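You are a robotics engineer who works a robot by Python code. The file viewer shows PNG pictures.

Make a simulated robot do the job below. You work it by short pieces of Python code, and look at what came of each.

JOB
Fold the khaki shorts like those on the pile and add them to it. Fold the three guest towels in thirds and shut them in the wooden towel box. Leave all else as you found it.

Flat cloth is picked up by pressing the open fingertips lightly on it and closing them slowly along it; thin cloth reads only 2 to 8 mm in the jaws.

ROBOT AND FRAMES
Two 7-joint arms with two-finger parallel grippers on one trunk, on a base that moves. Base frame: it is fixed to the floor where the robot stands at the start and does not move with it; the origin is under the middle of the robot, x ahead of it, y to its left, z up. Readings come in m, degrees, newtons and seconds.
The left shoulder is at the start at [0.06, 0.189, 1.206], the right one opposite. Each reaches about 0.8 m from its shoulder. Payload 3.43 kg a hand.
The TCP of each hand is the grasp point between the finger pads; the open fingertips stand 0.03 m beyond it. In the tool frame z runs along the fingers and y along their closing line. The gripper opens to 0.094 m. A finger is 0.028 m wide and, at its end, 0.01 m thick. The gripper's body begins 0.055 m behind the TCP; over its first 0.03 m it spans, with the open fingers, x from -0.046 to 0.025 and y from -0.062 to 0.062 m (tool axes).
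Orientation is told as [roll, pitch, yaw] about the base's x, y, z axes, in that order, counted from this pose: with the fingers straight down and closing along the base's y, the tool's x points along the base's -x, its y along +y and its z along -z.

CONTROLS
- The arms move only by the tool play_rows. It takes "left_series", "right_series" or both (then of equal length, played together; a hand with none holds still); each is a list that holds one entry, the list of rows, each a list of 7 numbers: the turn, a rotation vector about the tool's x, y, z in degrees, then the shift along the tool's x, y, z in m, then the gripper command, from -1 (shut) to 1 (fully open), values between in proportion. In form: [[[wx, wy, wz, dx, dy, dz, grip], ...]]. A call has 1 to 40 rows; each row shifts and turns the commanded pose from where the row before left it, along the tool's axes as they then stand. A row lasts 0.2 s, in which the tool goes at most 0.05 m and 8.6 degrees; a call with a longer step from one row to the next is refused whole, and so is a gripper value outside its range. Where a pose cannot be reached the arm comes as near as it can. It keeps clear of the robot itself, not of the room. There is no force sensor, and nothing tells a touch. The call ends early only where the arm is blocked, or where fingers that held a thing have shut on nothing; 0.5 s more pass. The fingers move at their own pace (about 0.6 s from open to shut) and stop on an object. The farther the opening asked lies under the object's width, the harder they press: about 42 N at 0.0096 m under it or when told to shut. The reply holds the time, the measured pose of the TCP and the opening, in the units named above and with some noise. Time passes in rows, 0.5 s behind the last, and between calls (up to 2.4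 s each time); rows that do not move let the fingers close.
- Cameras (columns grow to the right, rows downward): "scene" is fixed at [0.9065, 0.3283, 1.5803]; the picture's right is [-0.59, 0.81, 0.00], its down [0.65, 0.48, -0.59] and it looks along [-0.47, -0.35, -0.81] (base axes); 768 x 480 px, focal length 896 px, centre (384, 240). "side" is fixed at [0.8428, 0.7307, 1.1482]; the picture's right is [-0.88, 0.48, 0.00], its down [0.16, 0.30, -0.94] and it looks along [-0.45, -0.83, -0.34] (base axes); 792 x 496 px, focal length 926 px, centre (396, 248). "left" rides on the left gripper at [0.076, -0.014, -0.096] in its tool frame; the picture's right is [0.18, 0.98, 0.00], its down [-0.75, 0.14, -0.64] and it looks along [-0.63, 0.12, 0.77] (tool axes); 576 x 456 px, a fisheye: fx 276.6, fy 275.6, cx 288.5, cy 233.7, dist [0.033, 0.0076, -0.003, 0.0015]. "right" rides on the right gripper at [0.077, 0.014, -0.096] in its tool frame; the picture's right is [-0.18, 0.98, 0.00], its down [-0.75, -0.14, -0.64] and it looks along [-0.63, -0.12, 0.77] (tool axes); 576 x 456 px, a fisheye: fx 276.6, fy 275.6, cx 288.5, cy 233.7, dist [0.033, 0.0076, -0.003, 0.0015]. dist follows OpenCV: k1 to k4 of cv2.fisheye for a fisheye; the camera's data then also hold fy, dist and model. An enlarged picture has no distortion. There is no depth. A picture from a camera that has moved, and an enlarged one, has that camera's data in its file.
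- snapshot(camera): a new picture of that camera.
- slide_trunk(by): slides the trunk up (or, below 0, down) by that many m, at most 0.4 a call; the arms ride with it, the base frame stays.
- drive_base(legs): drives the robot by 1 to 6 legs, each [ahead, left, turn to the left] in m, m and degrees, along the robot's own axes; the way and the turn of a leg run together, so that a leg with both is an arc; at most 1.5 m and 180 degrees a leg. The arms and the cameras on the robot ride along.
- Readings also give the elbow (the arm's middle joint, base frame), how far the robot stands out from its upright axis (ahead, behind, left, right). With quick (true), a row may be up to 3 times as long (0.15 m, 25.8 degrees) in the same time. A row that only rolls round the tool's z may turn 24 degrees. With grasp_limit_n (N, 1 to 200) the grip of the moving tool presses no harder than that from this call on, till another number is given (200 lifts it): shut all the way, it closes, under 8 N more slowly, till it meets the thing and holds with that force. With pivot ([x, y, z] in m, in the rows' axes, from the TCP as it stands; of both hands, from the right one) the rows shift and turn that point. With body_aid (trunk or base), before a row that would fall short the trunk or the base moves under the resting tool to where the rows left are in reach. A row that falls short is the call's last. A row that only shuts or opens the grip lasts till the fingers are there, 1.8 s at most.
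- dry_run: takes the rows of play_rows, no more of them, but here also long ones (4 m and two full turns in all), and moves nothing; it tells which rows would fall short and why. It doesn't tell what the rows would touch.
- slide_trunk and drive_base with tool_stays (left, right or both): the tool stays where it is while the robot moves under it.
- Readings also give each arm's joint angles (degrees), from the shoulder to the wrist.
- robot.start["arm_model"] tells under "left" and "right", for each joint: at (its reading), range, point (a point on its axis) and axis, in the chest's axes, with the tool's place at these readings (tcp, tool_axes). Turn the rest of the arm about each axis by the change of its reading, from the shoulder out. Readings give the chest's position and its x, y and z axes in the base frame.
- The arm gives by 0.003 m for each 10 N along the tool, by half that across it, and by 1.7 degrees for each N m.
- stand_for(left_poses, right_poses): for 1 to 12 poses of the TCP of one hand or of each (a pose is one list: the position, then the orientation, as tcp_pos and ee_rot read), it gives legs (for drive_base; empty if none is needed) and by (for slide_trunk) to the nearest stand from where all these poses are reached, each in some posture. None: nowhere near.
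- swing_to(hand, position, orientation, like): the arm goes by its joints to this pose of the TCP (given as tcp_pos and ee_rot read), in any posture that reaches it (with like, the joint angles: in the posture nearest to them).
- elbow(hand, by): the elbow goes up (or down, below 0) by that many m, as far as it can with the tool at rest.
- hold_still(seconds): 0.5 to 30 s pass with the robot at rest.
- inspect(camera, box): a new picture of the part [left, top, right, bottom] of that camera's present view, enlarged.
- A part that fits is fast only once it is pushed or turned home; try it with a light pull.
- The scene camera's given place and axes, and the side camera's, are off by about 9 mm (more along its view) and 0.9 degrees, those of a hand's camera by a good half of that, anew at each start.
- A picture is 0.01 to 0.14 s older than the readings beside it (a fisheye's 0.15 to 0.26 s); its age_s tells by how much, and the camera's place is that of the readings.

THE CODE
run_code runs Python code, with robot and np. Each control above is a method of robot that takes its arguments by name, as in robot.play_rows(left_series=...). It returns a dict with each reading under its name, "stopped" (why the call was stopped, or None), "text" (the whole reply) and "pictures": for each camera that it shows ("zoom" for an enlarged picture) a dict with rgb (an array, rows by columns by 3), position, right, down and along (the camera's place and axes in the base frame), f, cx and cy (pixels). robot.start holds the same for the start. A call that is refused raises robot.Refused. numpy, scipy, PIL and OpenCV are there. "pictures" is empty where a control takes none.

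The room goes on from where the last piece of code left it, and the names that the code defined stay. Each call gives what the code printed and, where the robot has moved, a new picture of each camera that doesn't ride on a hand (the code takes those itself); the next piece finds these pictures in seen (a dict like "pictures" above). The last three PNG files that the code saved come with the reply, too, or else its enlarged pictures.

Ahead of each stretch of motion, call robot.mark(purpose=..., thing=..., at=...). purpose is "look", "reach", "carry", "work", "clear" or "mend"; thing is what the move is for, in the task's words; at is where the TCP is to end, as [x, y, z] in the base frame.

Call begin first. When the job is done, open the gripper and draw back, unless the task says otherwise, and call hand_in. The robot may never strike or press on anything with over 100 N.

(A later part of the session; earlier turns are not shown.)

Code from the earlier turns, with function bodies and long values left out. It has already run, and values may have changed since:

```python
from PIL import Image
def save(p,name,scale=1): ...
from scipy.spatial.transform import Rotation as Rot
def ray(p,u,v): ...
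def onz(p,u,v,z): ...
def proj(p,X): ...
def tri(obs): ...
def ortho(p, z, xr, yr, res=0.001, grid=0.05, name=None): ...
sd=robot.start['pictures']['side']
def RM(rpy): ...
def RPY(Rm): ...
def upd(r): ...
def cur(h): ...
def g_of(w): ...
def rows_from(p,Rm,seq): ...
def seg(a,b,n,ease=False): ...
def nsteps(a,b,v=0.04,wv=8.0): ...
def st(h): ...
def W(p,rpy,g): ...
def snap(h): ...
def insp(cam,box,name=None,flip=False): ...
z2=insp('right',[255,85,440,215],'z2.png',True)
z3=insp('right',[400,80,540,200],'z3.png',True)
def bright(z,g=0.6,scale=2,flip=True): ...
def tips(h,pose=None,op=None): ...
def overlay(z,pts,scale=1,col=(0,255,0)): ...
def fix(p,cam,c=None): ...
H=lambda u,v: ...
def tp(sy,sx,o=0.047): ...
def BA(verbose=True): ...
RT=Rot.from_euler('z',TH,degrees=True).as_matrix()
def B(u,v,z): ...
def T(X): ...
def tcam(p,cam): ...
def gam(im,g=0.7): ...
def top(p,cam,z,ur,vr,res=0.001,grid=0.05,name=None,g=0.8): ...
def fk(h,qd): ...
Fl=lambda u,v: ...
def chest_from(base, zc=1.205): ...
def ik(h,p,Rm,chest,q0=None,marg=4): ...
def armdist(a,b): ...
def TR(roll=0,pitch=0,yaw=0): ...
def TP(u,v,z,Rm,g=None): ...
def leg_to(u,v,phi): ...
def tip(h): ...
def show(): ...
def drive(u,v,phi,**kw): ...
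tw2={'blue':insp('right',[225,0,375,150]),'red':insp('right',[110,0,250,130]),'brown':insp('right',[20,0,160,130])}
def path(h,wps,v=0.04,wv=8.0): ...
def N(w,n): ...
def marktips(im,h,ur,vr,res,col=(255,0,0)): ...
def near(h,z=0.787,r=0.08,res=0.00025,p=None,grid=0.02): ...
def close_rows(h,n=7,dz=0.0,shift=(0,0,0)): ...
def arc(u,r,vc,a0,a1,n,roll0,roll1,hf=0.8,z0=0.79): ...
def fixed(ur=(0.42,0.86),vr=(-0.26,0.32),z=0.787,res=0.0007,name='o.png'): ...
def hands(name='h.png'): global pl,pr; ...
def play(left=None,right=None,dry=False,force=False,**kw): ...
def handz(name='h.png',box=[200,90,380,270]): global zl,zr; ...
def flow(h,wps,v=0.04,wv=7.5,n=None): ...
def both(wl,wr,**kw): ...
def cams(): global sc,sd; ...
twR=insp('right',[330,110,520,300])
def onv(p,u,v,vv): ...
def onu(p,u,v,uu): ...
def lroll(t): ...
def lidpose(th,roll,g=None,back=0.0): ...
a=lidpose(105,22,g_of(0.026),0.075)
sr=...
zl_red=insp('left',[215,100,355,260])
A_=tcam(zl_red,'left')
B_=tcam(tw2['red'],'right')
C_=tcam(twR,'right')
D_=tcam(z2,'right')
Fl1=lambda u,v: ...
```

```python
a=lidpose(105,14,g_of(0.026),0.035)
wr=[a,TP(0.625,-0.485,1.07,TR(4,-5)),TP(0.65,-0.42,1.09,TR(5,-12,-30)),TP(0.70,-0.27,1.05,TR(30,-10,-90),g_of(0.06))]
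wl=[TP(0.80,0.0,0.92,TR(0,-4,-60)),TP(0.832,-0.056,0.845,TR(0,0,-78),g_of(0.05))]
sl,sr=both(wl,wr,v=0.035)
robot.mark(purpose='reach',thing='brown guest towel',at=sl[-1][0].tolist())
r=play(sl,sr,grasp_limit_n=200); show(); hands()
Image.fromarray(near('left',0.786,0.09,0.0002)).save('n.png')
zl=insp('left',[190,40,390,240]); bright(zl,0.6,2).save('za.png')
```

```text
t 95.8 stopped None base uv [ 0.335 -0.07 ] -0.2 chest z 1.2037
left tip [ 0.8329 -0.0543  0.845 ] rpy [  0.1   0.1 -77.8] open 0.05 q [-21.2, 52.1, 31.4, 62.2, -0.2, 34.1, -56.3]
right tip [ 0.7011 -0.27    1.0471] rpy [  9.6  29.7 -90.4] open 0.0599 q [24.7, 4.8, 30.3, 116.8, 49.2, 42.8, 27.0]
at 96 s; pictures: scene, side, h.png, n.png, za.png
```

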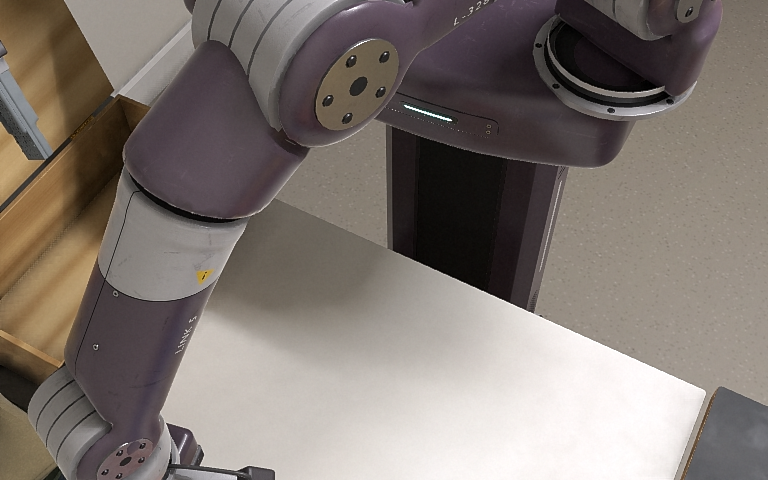

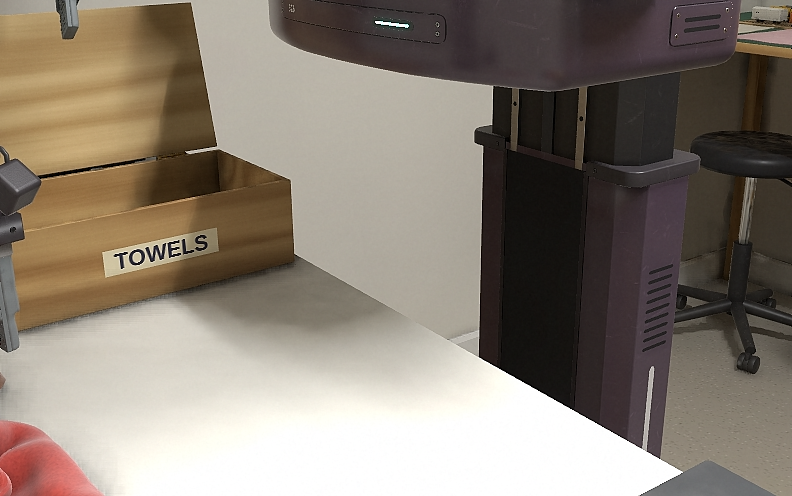

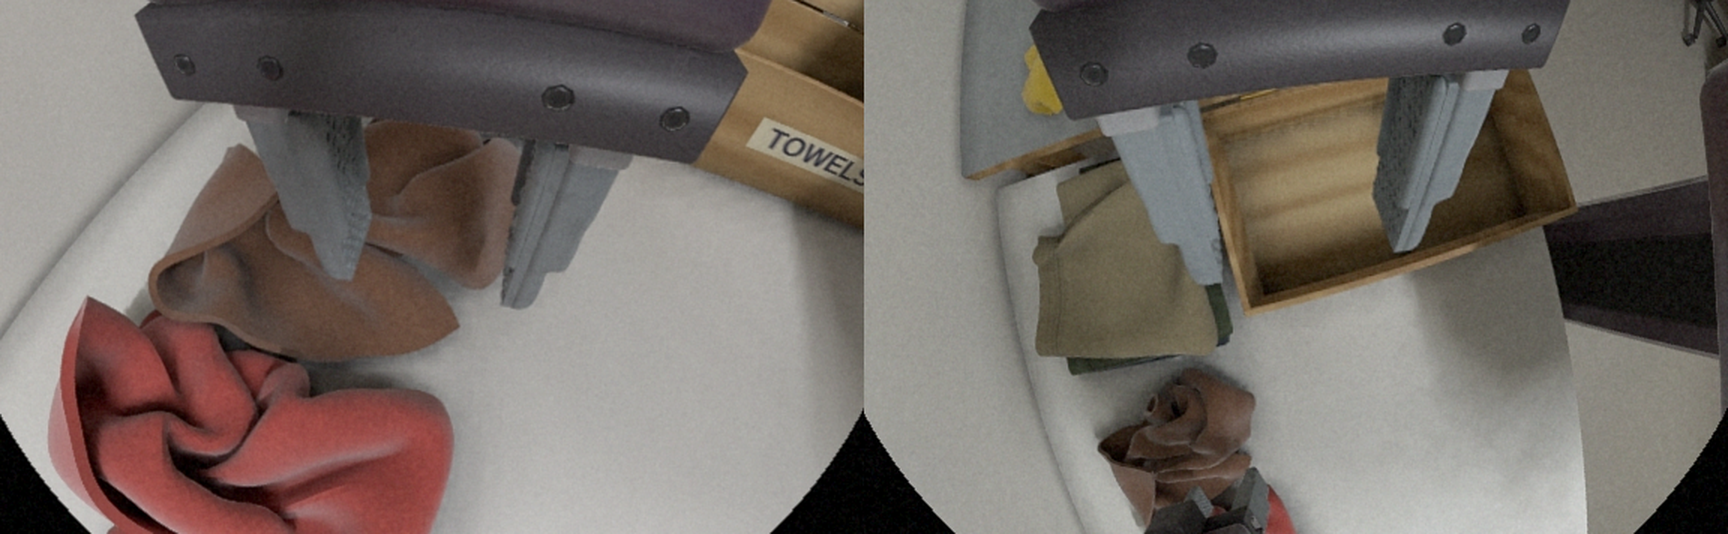

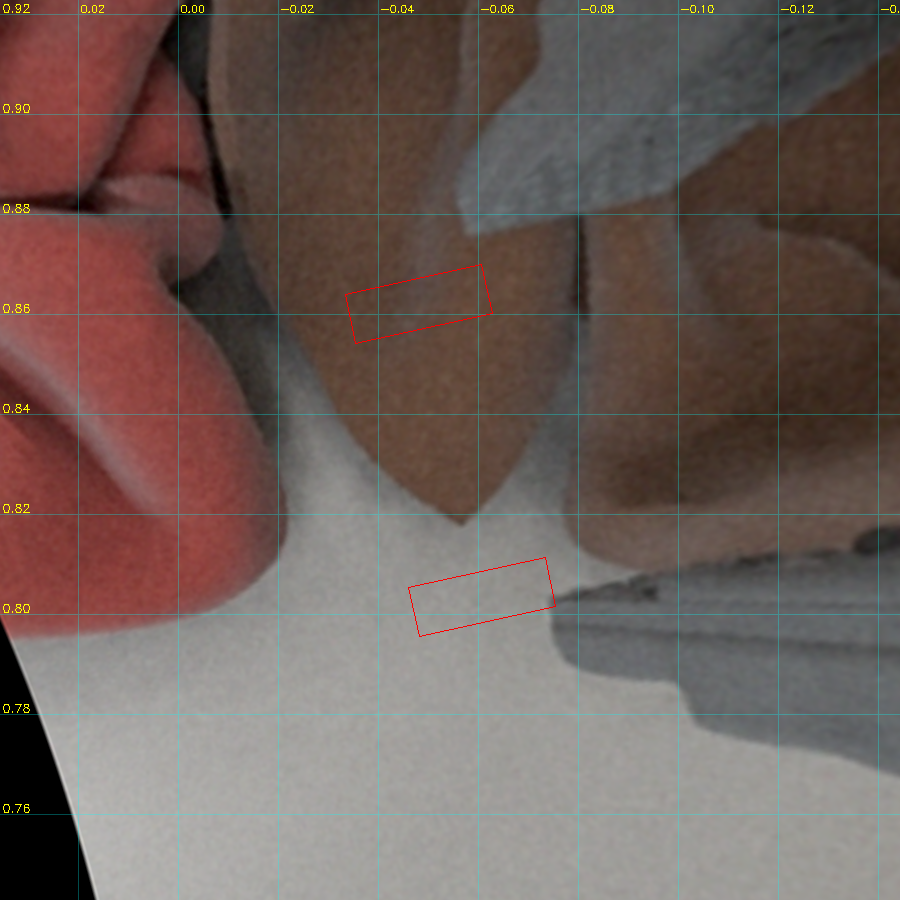

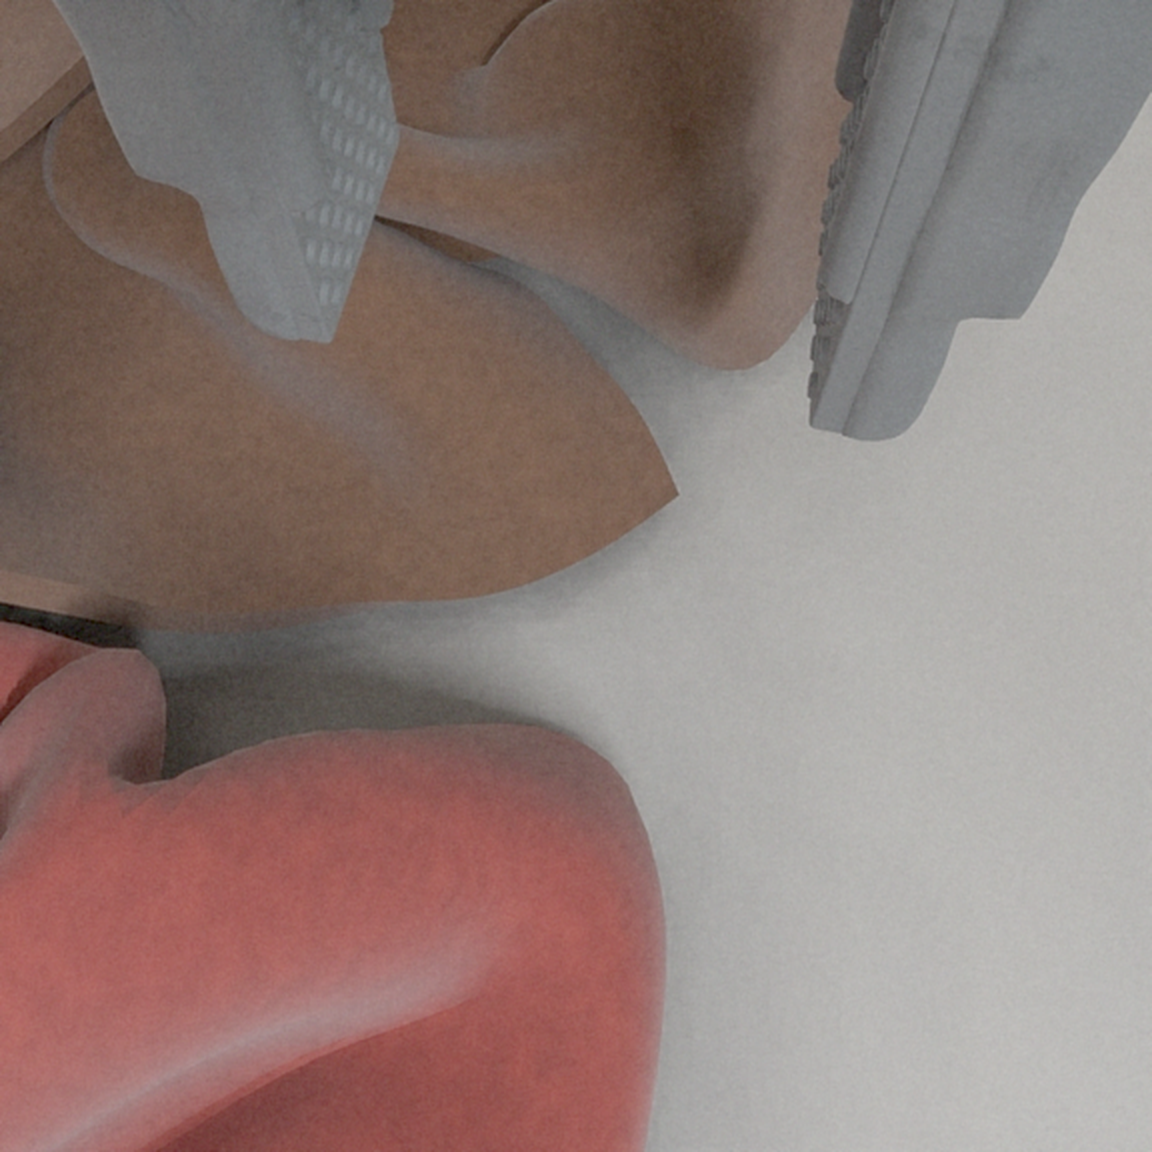

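```python
def pinch(h,u,v,Rm,op,zc,n=6,sh=None):
    s=path(h,[N(TP(u,v,zc+0.018,Rm,g_of(op)),2),N(TP(u,v,zc,Rm),2)])
    return s
Rp=TR(0,0,-82)
play(pinch('left',0.835,-0.053,Rp,0.046,0.781)); show()
robot.mark(purpose='work',thing='brown guest towel',at=st('left')[0].tolist())
play(close_rows('left',6,0.0,(0.004,0,0))); show(); handz()
```

```text
!! left off by [0.0007 0.002  0.0036]
t 97.0 stopped None base uv [ 0.335 -0.07 ] -0.2 chest z 1.204
left tip [ 0.8361 -0.0512  0.7846] rpy [  0.3  -0.1 -81.9] open 0.0467 q [-20.7, 63.2, 30.2, 54.9, 0.0, 31.4, -61.2]
right tip [ 0.6997 -0.2699  1.0476] rpy [  9.7  29.7 -90.3] open 0.0599 q [24.7, 4.9, 30.4, 116.7, 49.2, 42.8, 26.9]
!! left off by [0.0018 0.0014 0.0042]
t 109.2 stopped None base uv [ 0.335 -0.07 ] -0.2 chest z 1.2038
left tip [ 0.841  -0.0519  0.7852] rpy [  0.1  -0.1 -82. ] open 0.0059 q [-20.5, 64.2, 29.2, 53.8, 0.2, 32.6, -61.7]
right tip [ 0.7004 -0.2702  1.0475] rpy [  9.7  29.7 -90.3] open 0.0599 q [24.7, 5.0, 30.3, 116.7, 49.1, 42.8, 27.0]
at 109 s; pictures: scene, side, h.png
```

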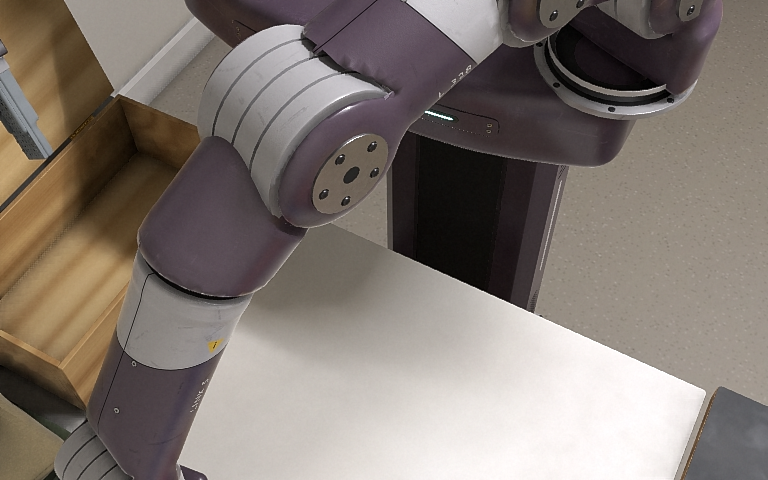

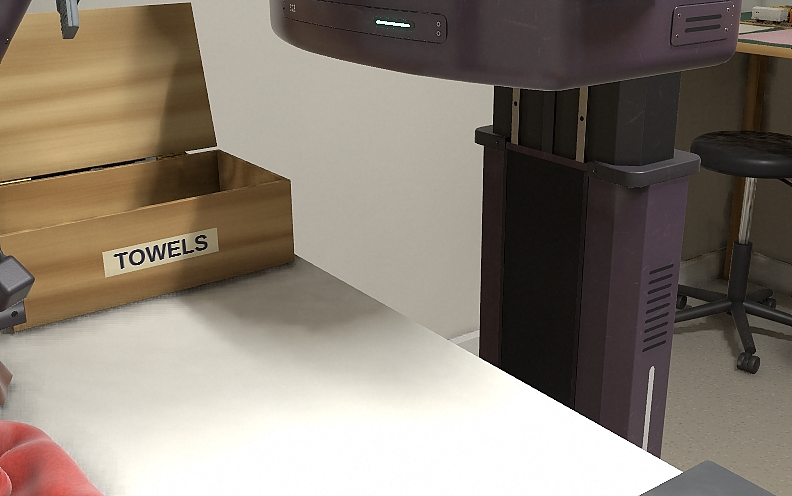

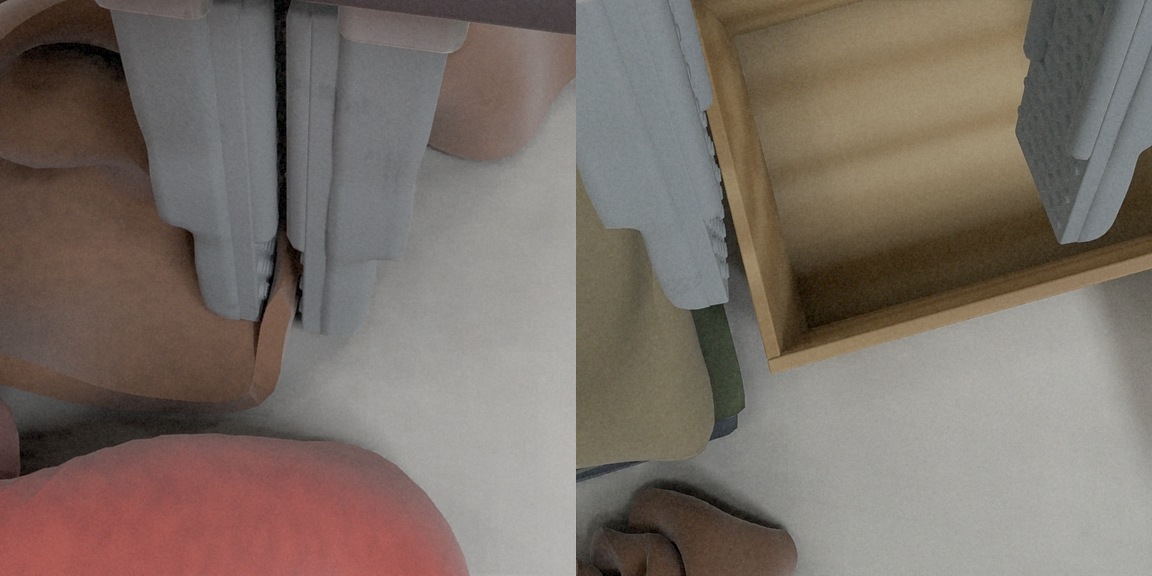

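```python
sl=flow('left',[TP(0.848,-0.058,0.83,TR(0,0,-65)),TP(0.865,-0.065,0.98,TR(0,-12,-5)),TP(0.84,-0.02,1.12,TR(-8,-28,50)),TP(0.80,0.09,1.19,TR(-18,-36,90))],v=0.03,wv=8)
print(len(sl))
robot.mark(purpose='carry',thing='brown guest towel',at=sl[-1][0].tolist())
r=play(sl); show(); hands()
```

```text
25
t 115.3 stopped None base uv [ 0.335 -0.07 ] -0.2 chest z 1.2041
left tip [0.8006 0.0928 1.1899] rpy [-36.   17.8  90. ] open 0.0051 q [7.6, -19.1, 35.7, 108.1, 45.3, 27.0, 52.4]
right tip [ 0.7008 -0.2691  1.0475] rpy [  9.7  29.7 -90.3] open 0.0599 q [24.6, 4.4, 31.3, 116.1, 49.0, 42.9, 27.3]
at 115 s; pictures: scene, side, h.png
```

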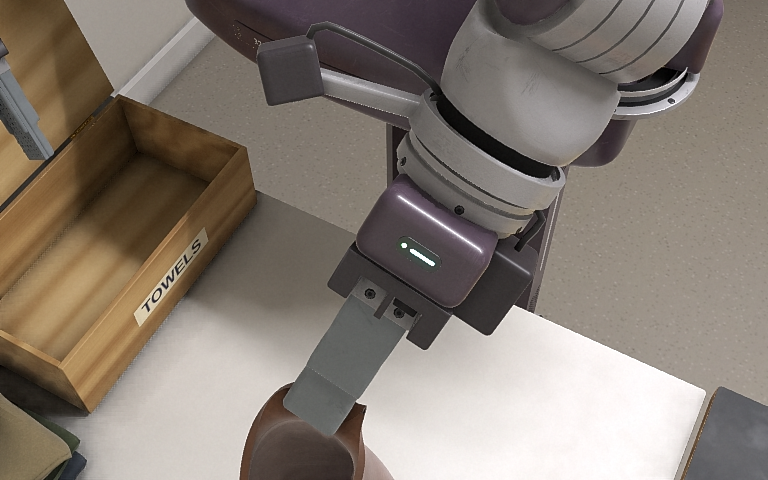

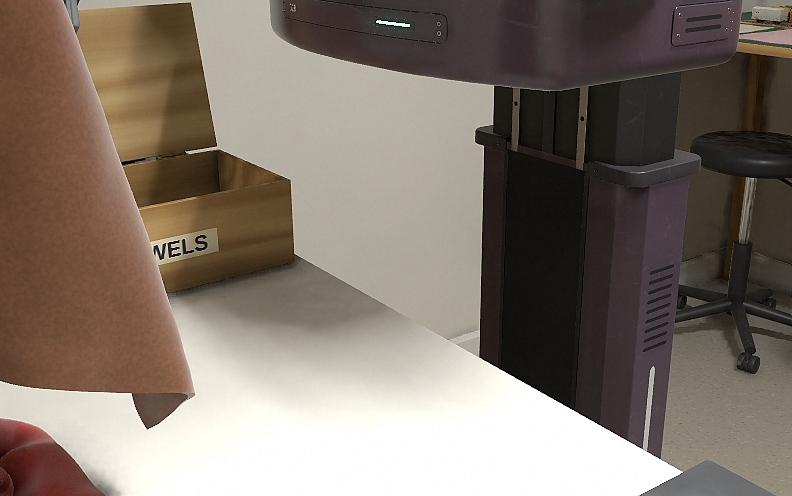

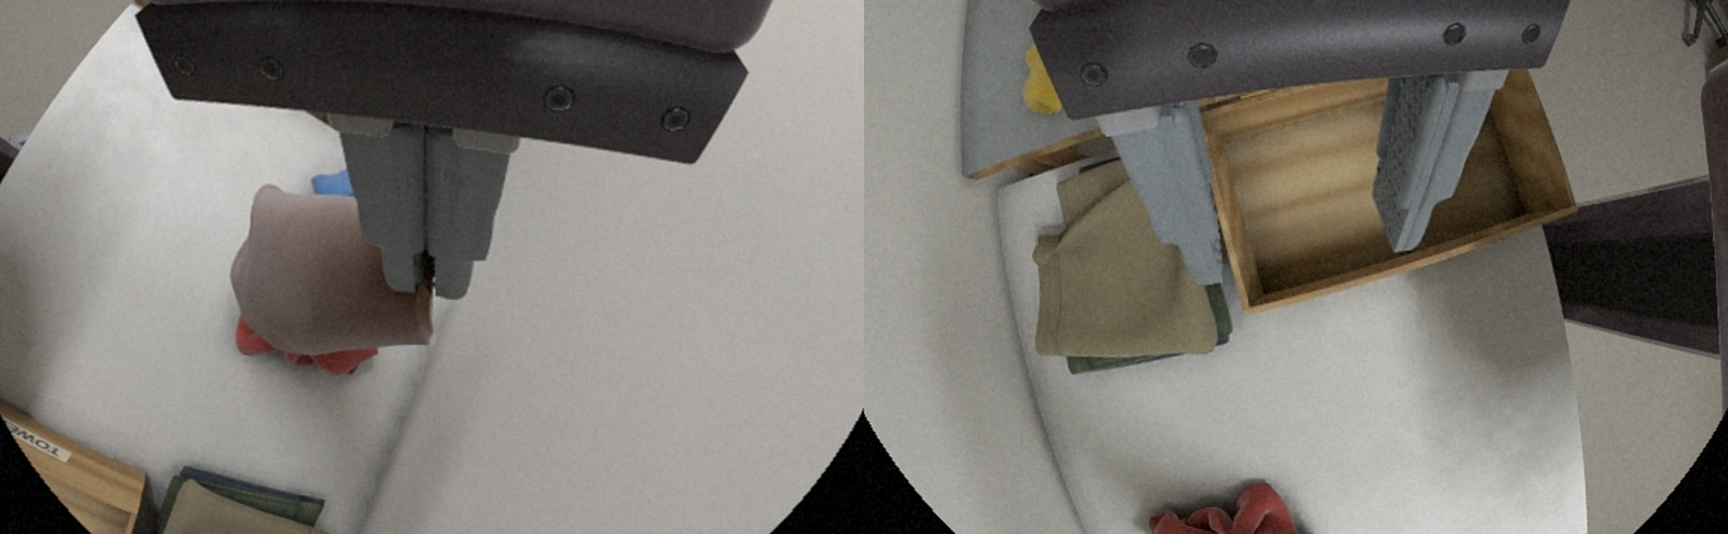

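```python
robot.mark(purpose='carry',thing='brown guest towel',at=B(0.66,0.11,1.21).tolist())
drive(0.21,-0.05,0); show(); hands()
cams(); save(sd,'sd.png',2)
```

```text
t 117.3 stopped None base uv [ 0.211 -0.05 ] 0.5 chest z 1.2038
left tip [0.6741 0.1141 1.1907] rpy [-36.1  17.9  90.2] open 0.0051 q [7.6, -19.2, 35.5, 108.4, 45.4, 26.9, 52.3]
right tip [ 0.5764 -0.2475  1.0482] rpy [ 10.   29.7 -90. ] open 0.0599 q [24.6, 4.2, 31.4, 116.2, 49.3, 42.8, 26.9]
at 118 s; pictures: scene, side, h.png, sd.png
```

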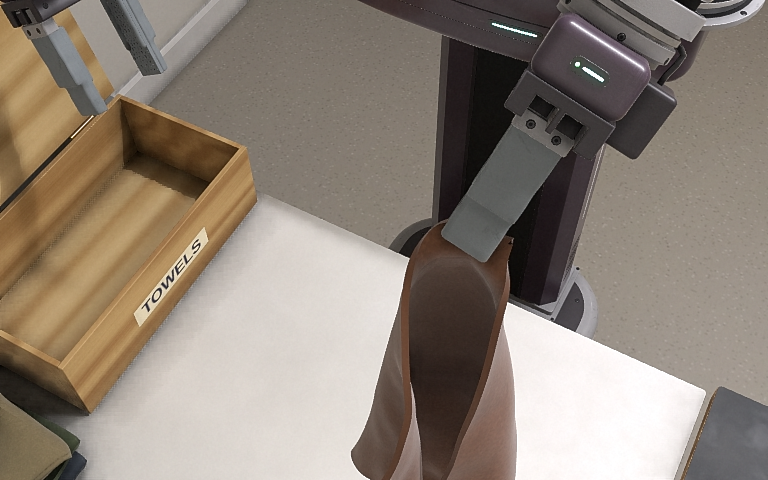

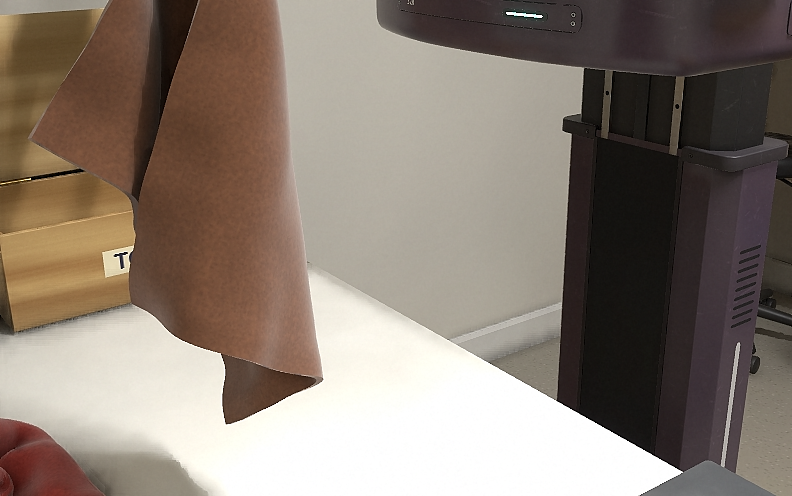

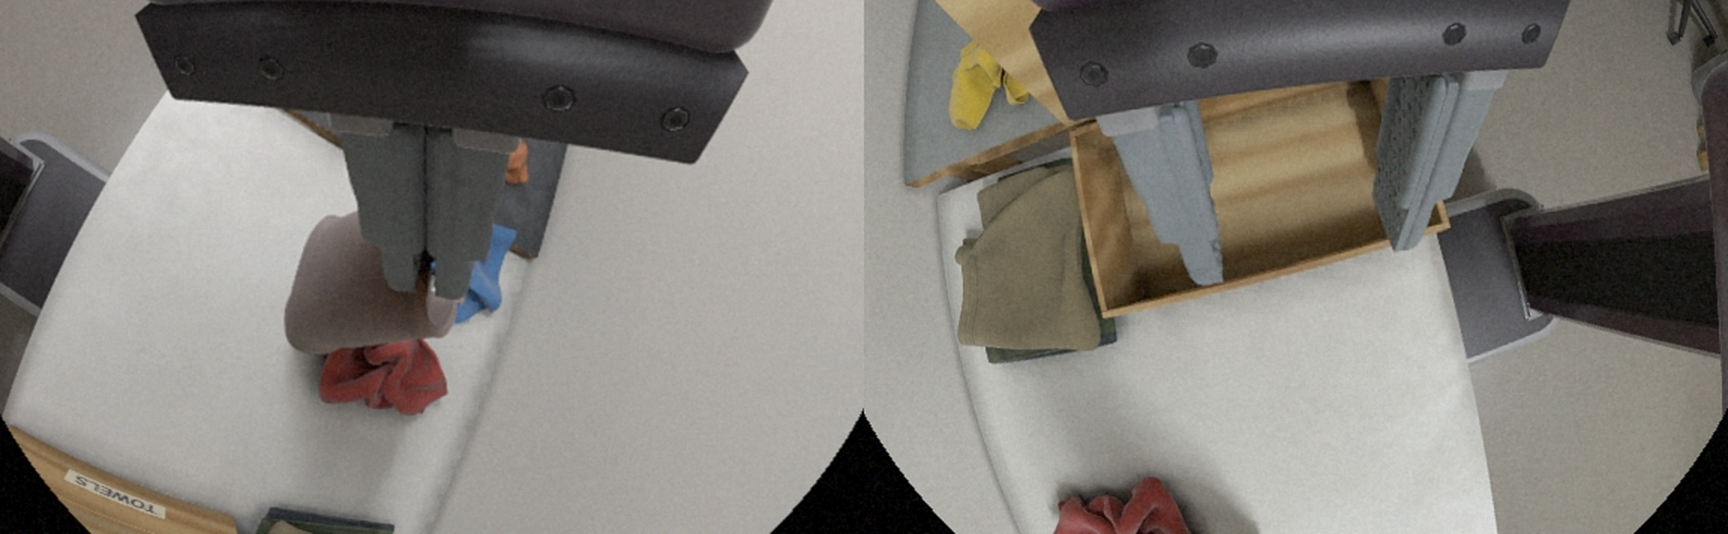

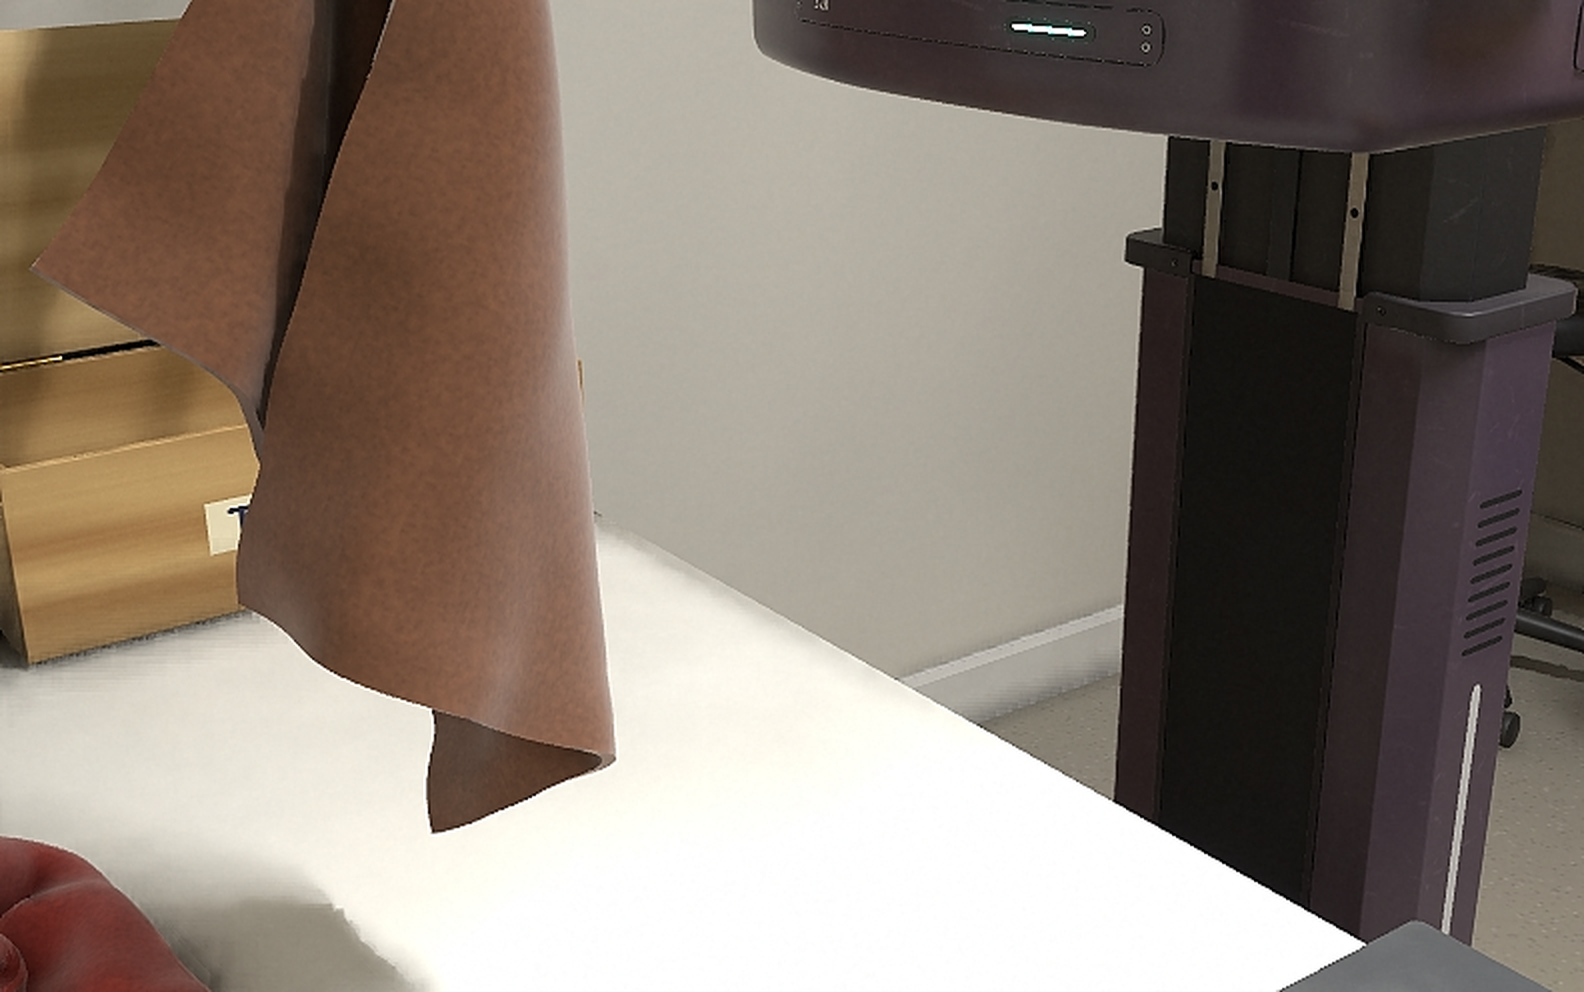

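```python
def AX(az,down,up=True,spin=0):
    "tool pointing at azimuth az (table frame), 'down' degrees below horizontal; camera on top"
    a,d=np.radians(az),np.radians(down)
    z=np.array([np.cos(a)*np.cos(d),np.sin(a)*np.cos(d),-np.sin(d)])
    x=np.array([np.cos(a)*np.sin(d),np.sin(a)*np.sin(d),np.cos(d)])*(1 if up else -1)
    return RT@np.stack([x,np.cross(z,x),z],1)@Rot.from_euler('z',spin,degrees=True).as_matrix()
wl=[TP(0.69,0.13,1.18,TR(-12,-34,32)),TP(0.69,0.13,1.17,TR(-5,-32,-25))]
wr=[TP(0.575,-0.03,1.02,AX(62,33),g_of(0.06))]
sl,sr=both(wl,wr,v=0.035,wv=8.2)
print(len(sl),play(sl,sr,dry=True))
```

```text
17 every row is in reach
at 121 s; pictures: scene, side
```

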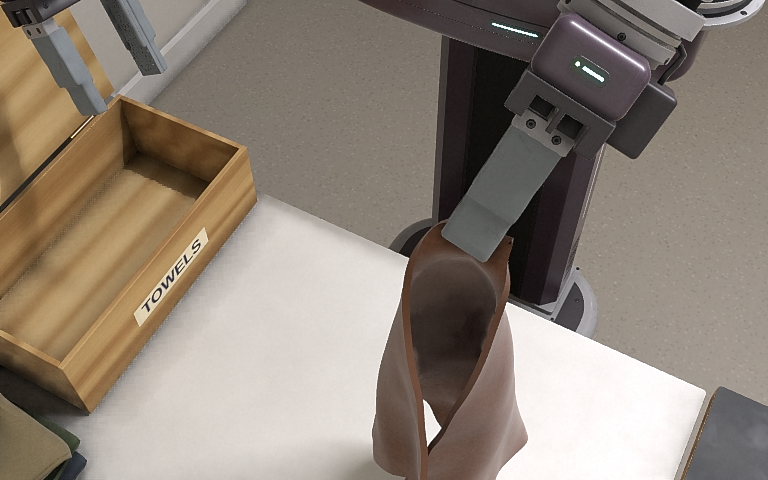

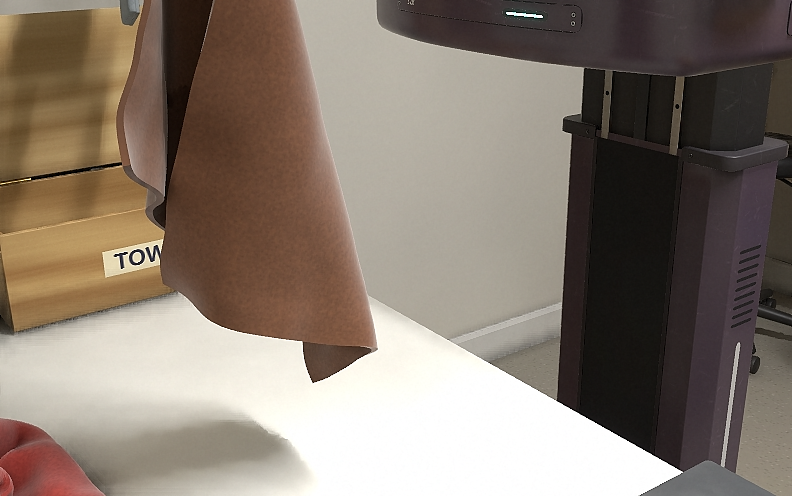

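```python
wl=[TP(0.69,0.125,1.18,TR(-12,-34,32)),TP(0.69,0.125,1.15,TR(-6,-32,-18)),TP(0.69,0.125,1.10,TR(-5,-30,-25))]
wr=[TP(0.575,-0.05,0.99,AX(62,35),g_of(0.06))]
sl,sr=both(wl,wr,v=0.025,wv=8.2)
robot.mark(purpose='reach',thing='brown guest towel',at=sr[-1][0].tolist())
r=play(sl,sr); show(); hands()
```

```text
t 125.5 stopped None base uv [ 0.211 -0.05 ] 0.5 chest z 1.2069
left tip [0.6922 0.1252 1.1   ] rpy [  8.8 -29.3 -26. ] open 0.0051 q [1.0, -14.2, 51.2, 97.2, 17.6, 16.2, -40.5]
right tip [ 0.5763 -0.0502  0.9893] rpy [  -0.3   54.9 -118.2] open 0.0599 q [-5.5, 3.0, 64.8, 109.8, 122.1, 53.6, 2.7]
at 126 s; pictures: scene, side, h.png
```

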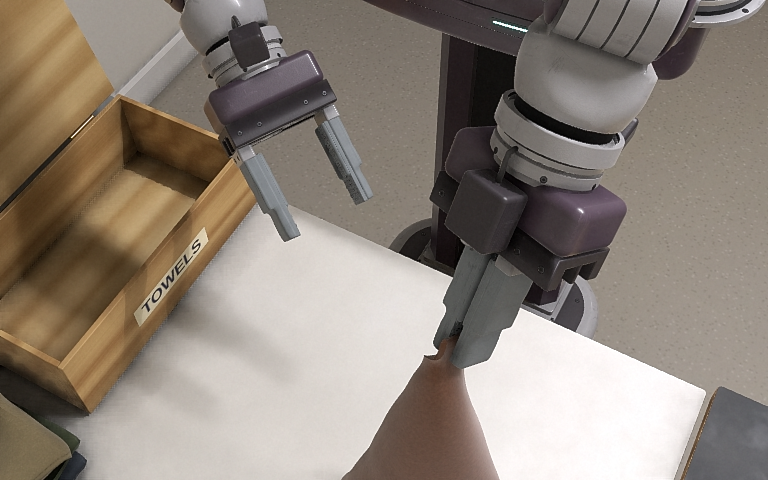

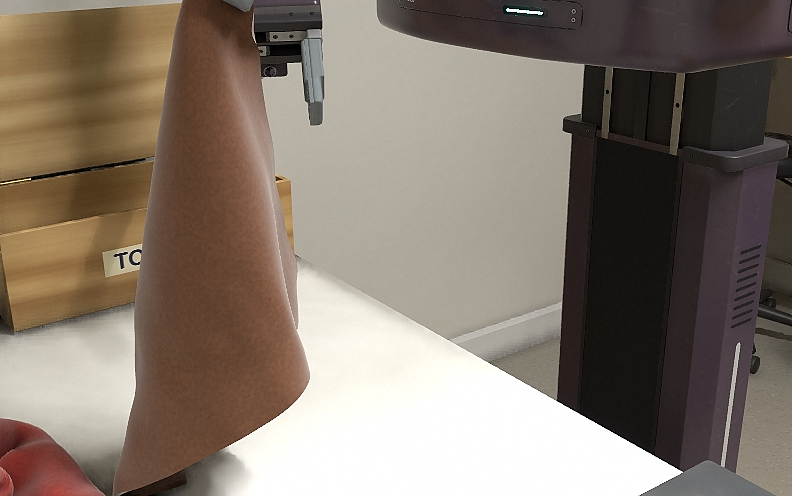

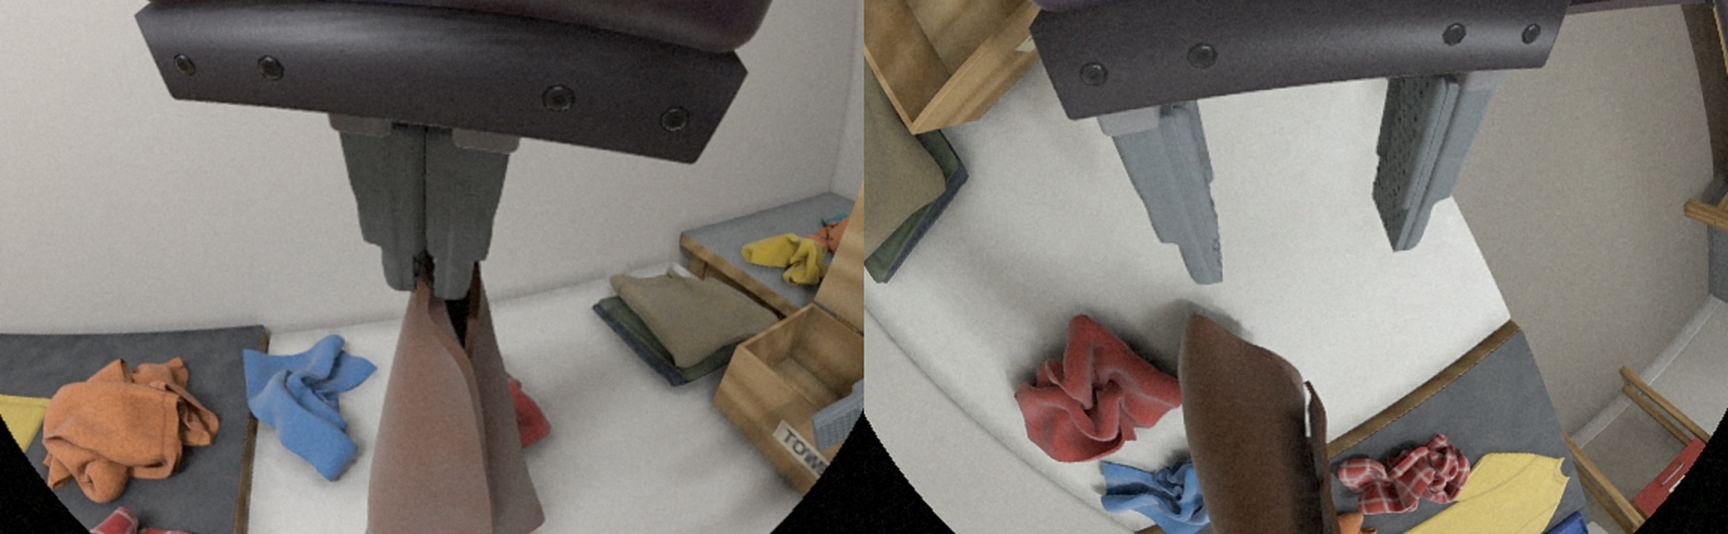

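```python
zr=insp('right',[220,0,400,160]); bright(zr,0.5,2,False).save('za.png')
zl=insp('left',[190,0,370,170]); bright(zl,0.6,2,True).save('zb.png')
zd=insp('side',[100,150,400,496]); bright(zd,0.7,2,False).save('zc.png')
```

```text
at 127 s; pictures: za.png, zb.png, zc.png
```

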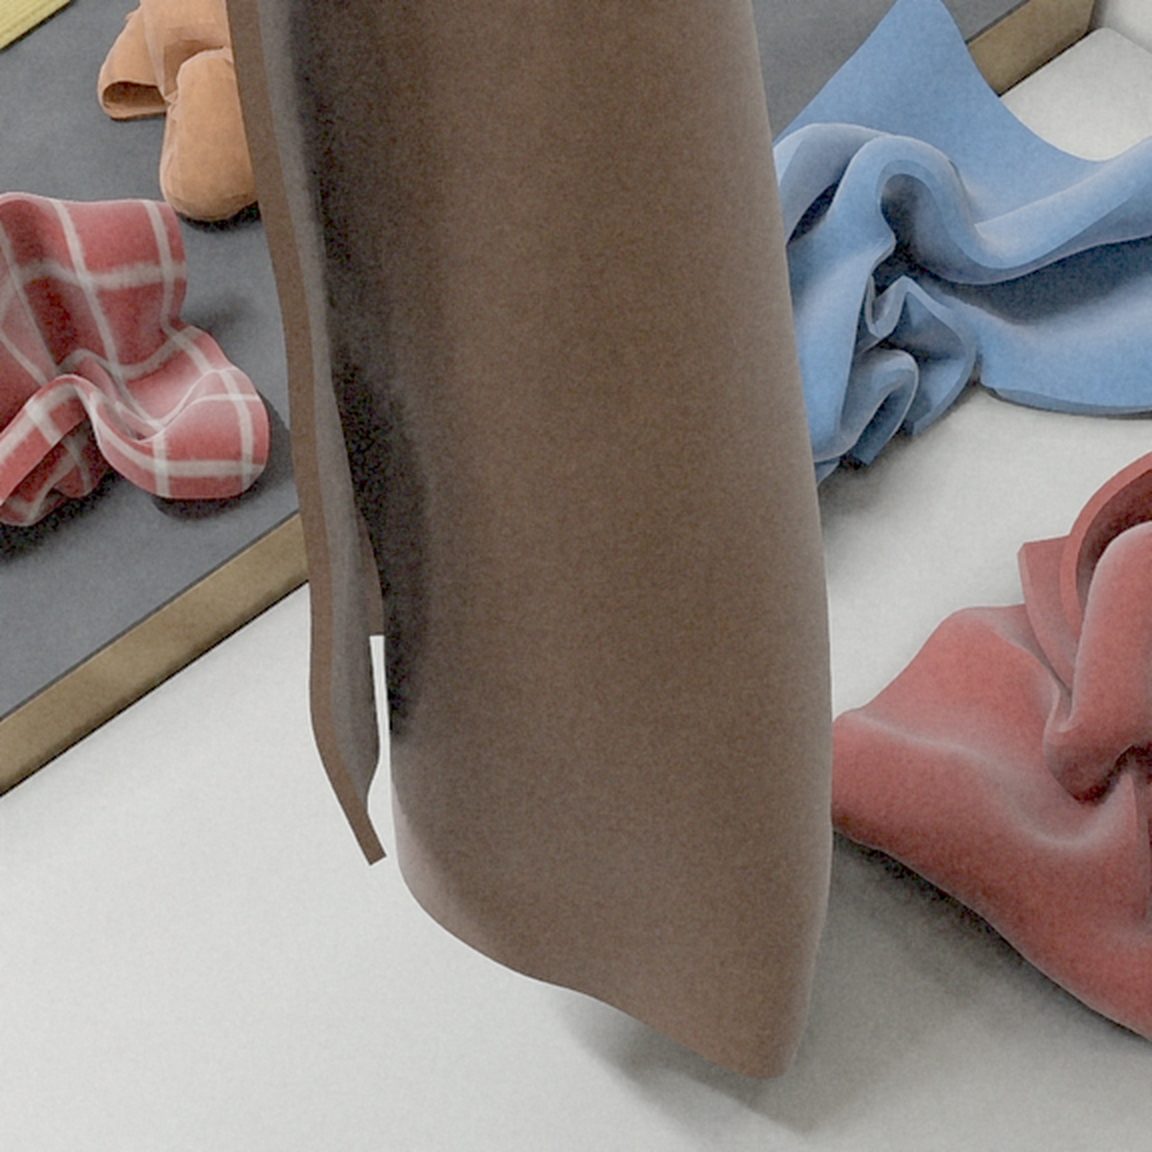

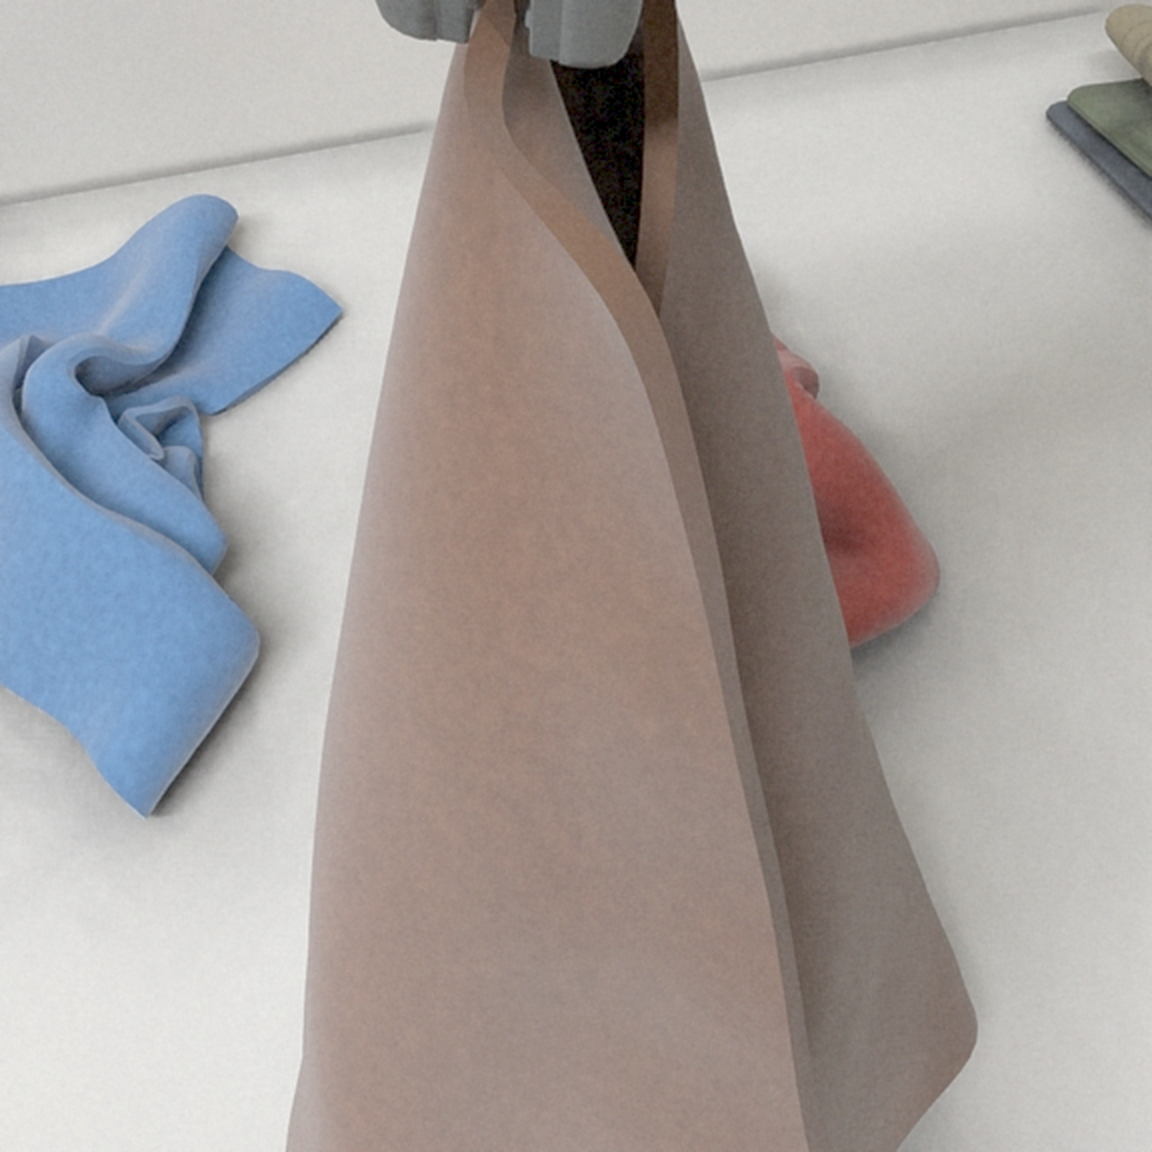

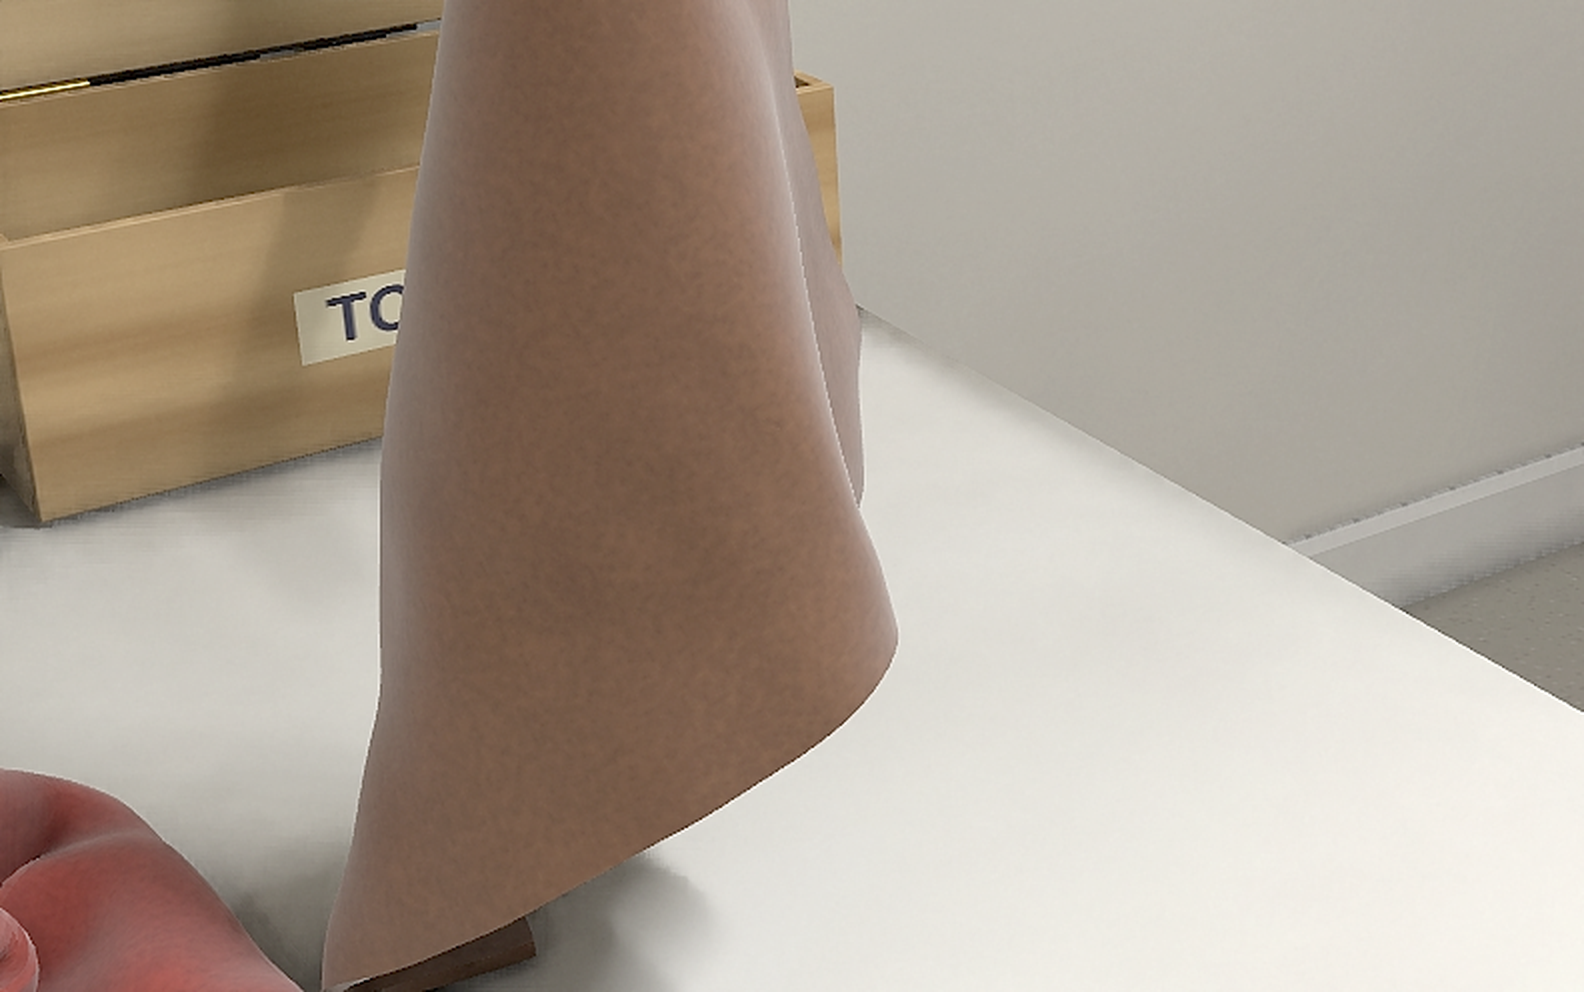

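```python
rA=tcam(zr,'right'); o,d=ray(rA,*H(378,860)); print(o,d)
for s in np.arange(0.2,0.34,0.02):
    X=o+d*s; print(round(s,2),X.round(3),round(np.linalg.norm(X-tip('left')),3),proj(tcam(zd,'side'),X).round()*2)
# earlier side view of the same corner
print([ (onv(sd,16,133,vv).round(3), round(np.linalg.norm(onv(sd,16,133,vv)-np.array([0.674,0.114,1.19])),3)) for vv in(0.05,0.08,0.11)])
print([ (onv(sd,216,416,vv).round(3), round(np.linalg.norm(onv(sd,216,416,vv)-np.array([0.674,0.114,1.19])),3)) for vv in(0.08,0.11,0.14)])
```

```text
[ 0.56625473 -0.10931827  1.12814022] [ 0.24683707  0.62647941 -0.73932064]
0.2 [0.616 0.016 0.98 ] 0.179 [764.   8.]
0.22 [0.621 0.029 0.965] 0.181 [774.  78.]
0.24 [0.625 0.041 0.951] 0.184 [784. 148.]
0.26 [0.63  0.054 0.936] 0.189 [796. 222.]
0.28 [0.635 0.066 0.921] 0.197 [806. 296.]
0.3 [0.64  0.079 0.906] 0.206 [816. 372.]
0.32 [0.645 0.091 0.892] 0.216 [828. 448.]
0.34 [0.65  0.104 0.877] 0.228 [838. 528.]
[(array([0.795, 0.05 , 1.028]), np.float64(0.212)), (array([0.802, 0.08 , 1.035]), np.float64(0.204)), (array([0.809, 0.11 , 1.041]), np.float64(0.201))]
[(array([0.701, 0.08 , 0.82 ]), np.float64(0.373)), (array([0.713, 0.11 , 0.839]), np.float64(0.354)), (array([0.726, 0.14 , 0.857]), np.float64(0.338))]
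at 127 s; pictures: none, as the robot has not moved
```

```python
Ra=AX(64,35); av=T(Ra[:,2]); C0=np.array([0.641,0.083,0.902])
sr=flow('right',[TP(*(C0-0.05*av),Ra,g_of(0.045))],v=0.03)
r=play(None,sr); show()
zr=insp('right',[200,40,380,220]); bright(zr,0.5,2,False).save('za.png')
```

```text
t 128.3 stopped None base uv [ 0.211 -0.05 ] 0.5 chest z 1.2037
left tip [0.6919 0.1253 1.0992] rpy [  8.7 -29.2 -25.9] open 0.0051 q [1.0, -12.6, 47.9, 99.5, 17.8, 15.9, -40.6]
right tip [0.624  0.0462 0.9304] rpy [-1.000e-01  5.480e+01 -1.162e+02] open 0.0451 q [-23.1, 19.9, 66.6, 84.7, 134.6, 48.5, 7.7]
at 128 s; pictures: scene, side, za.png
```

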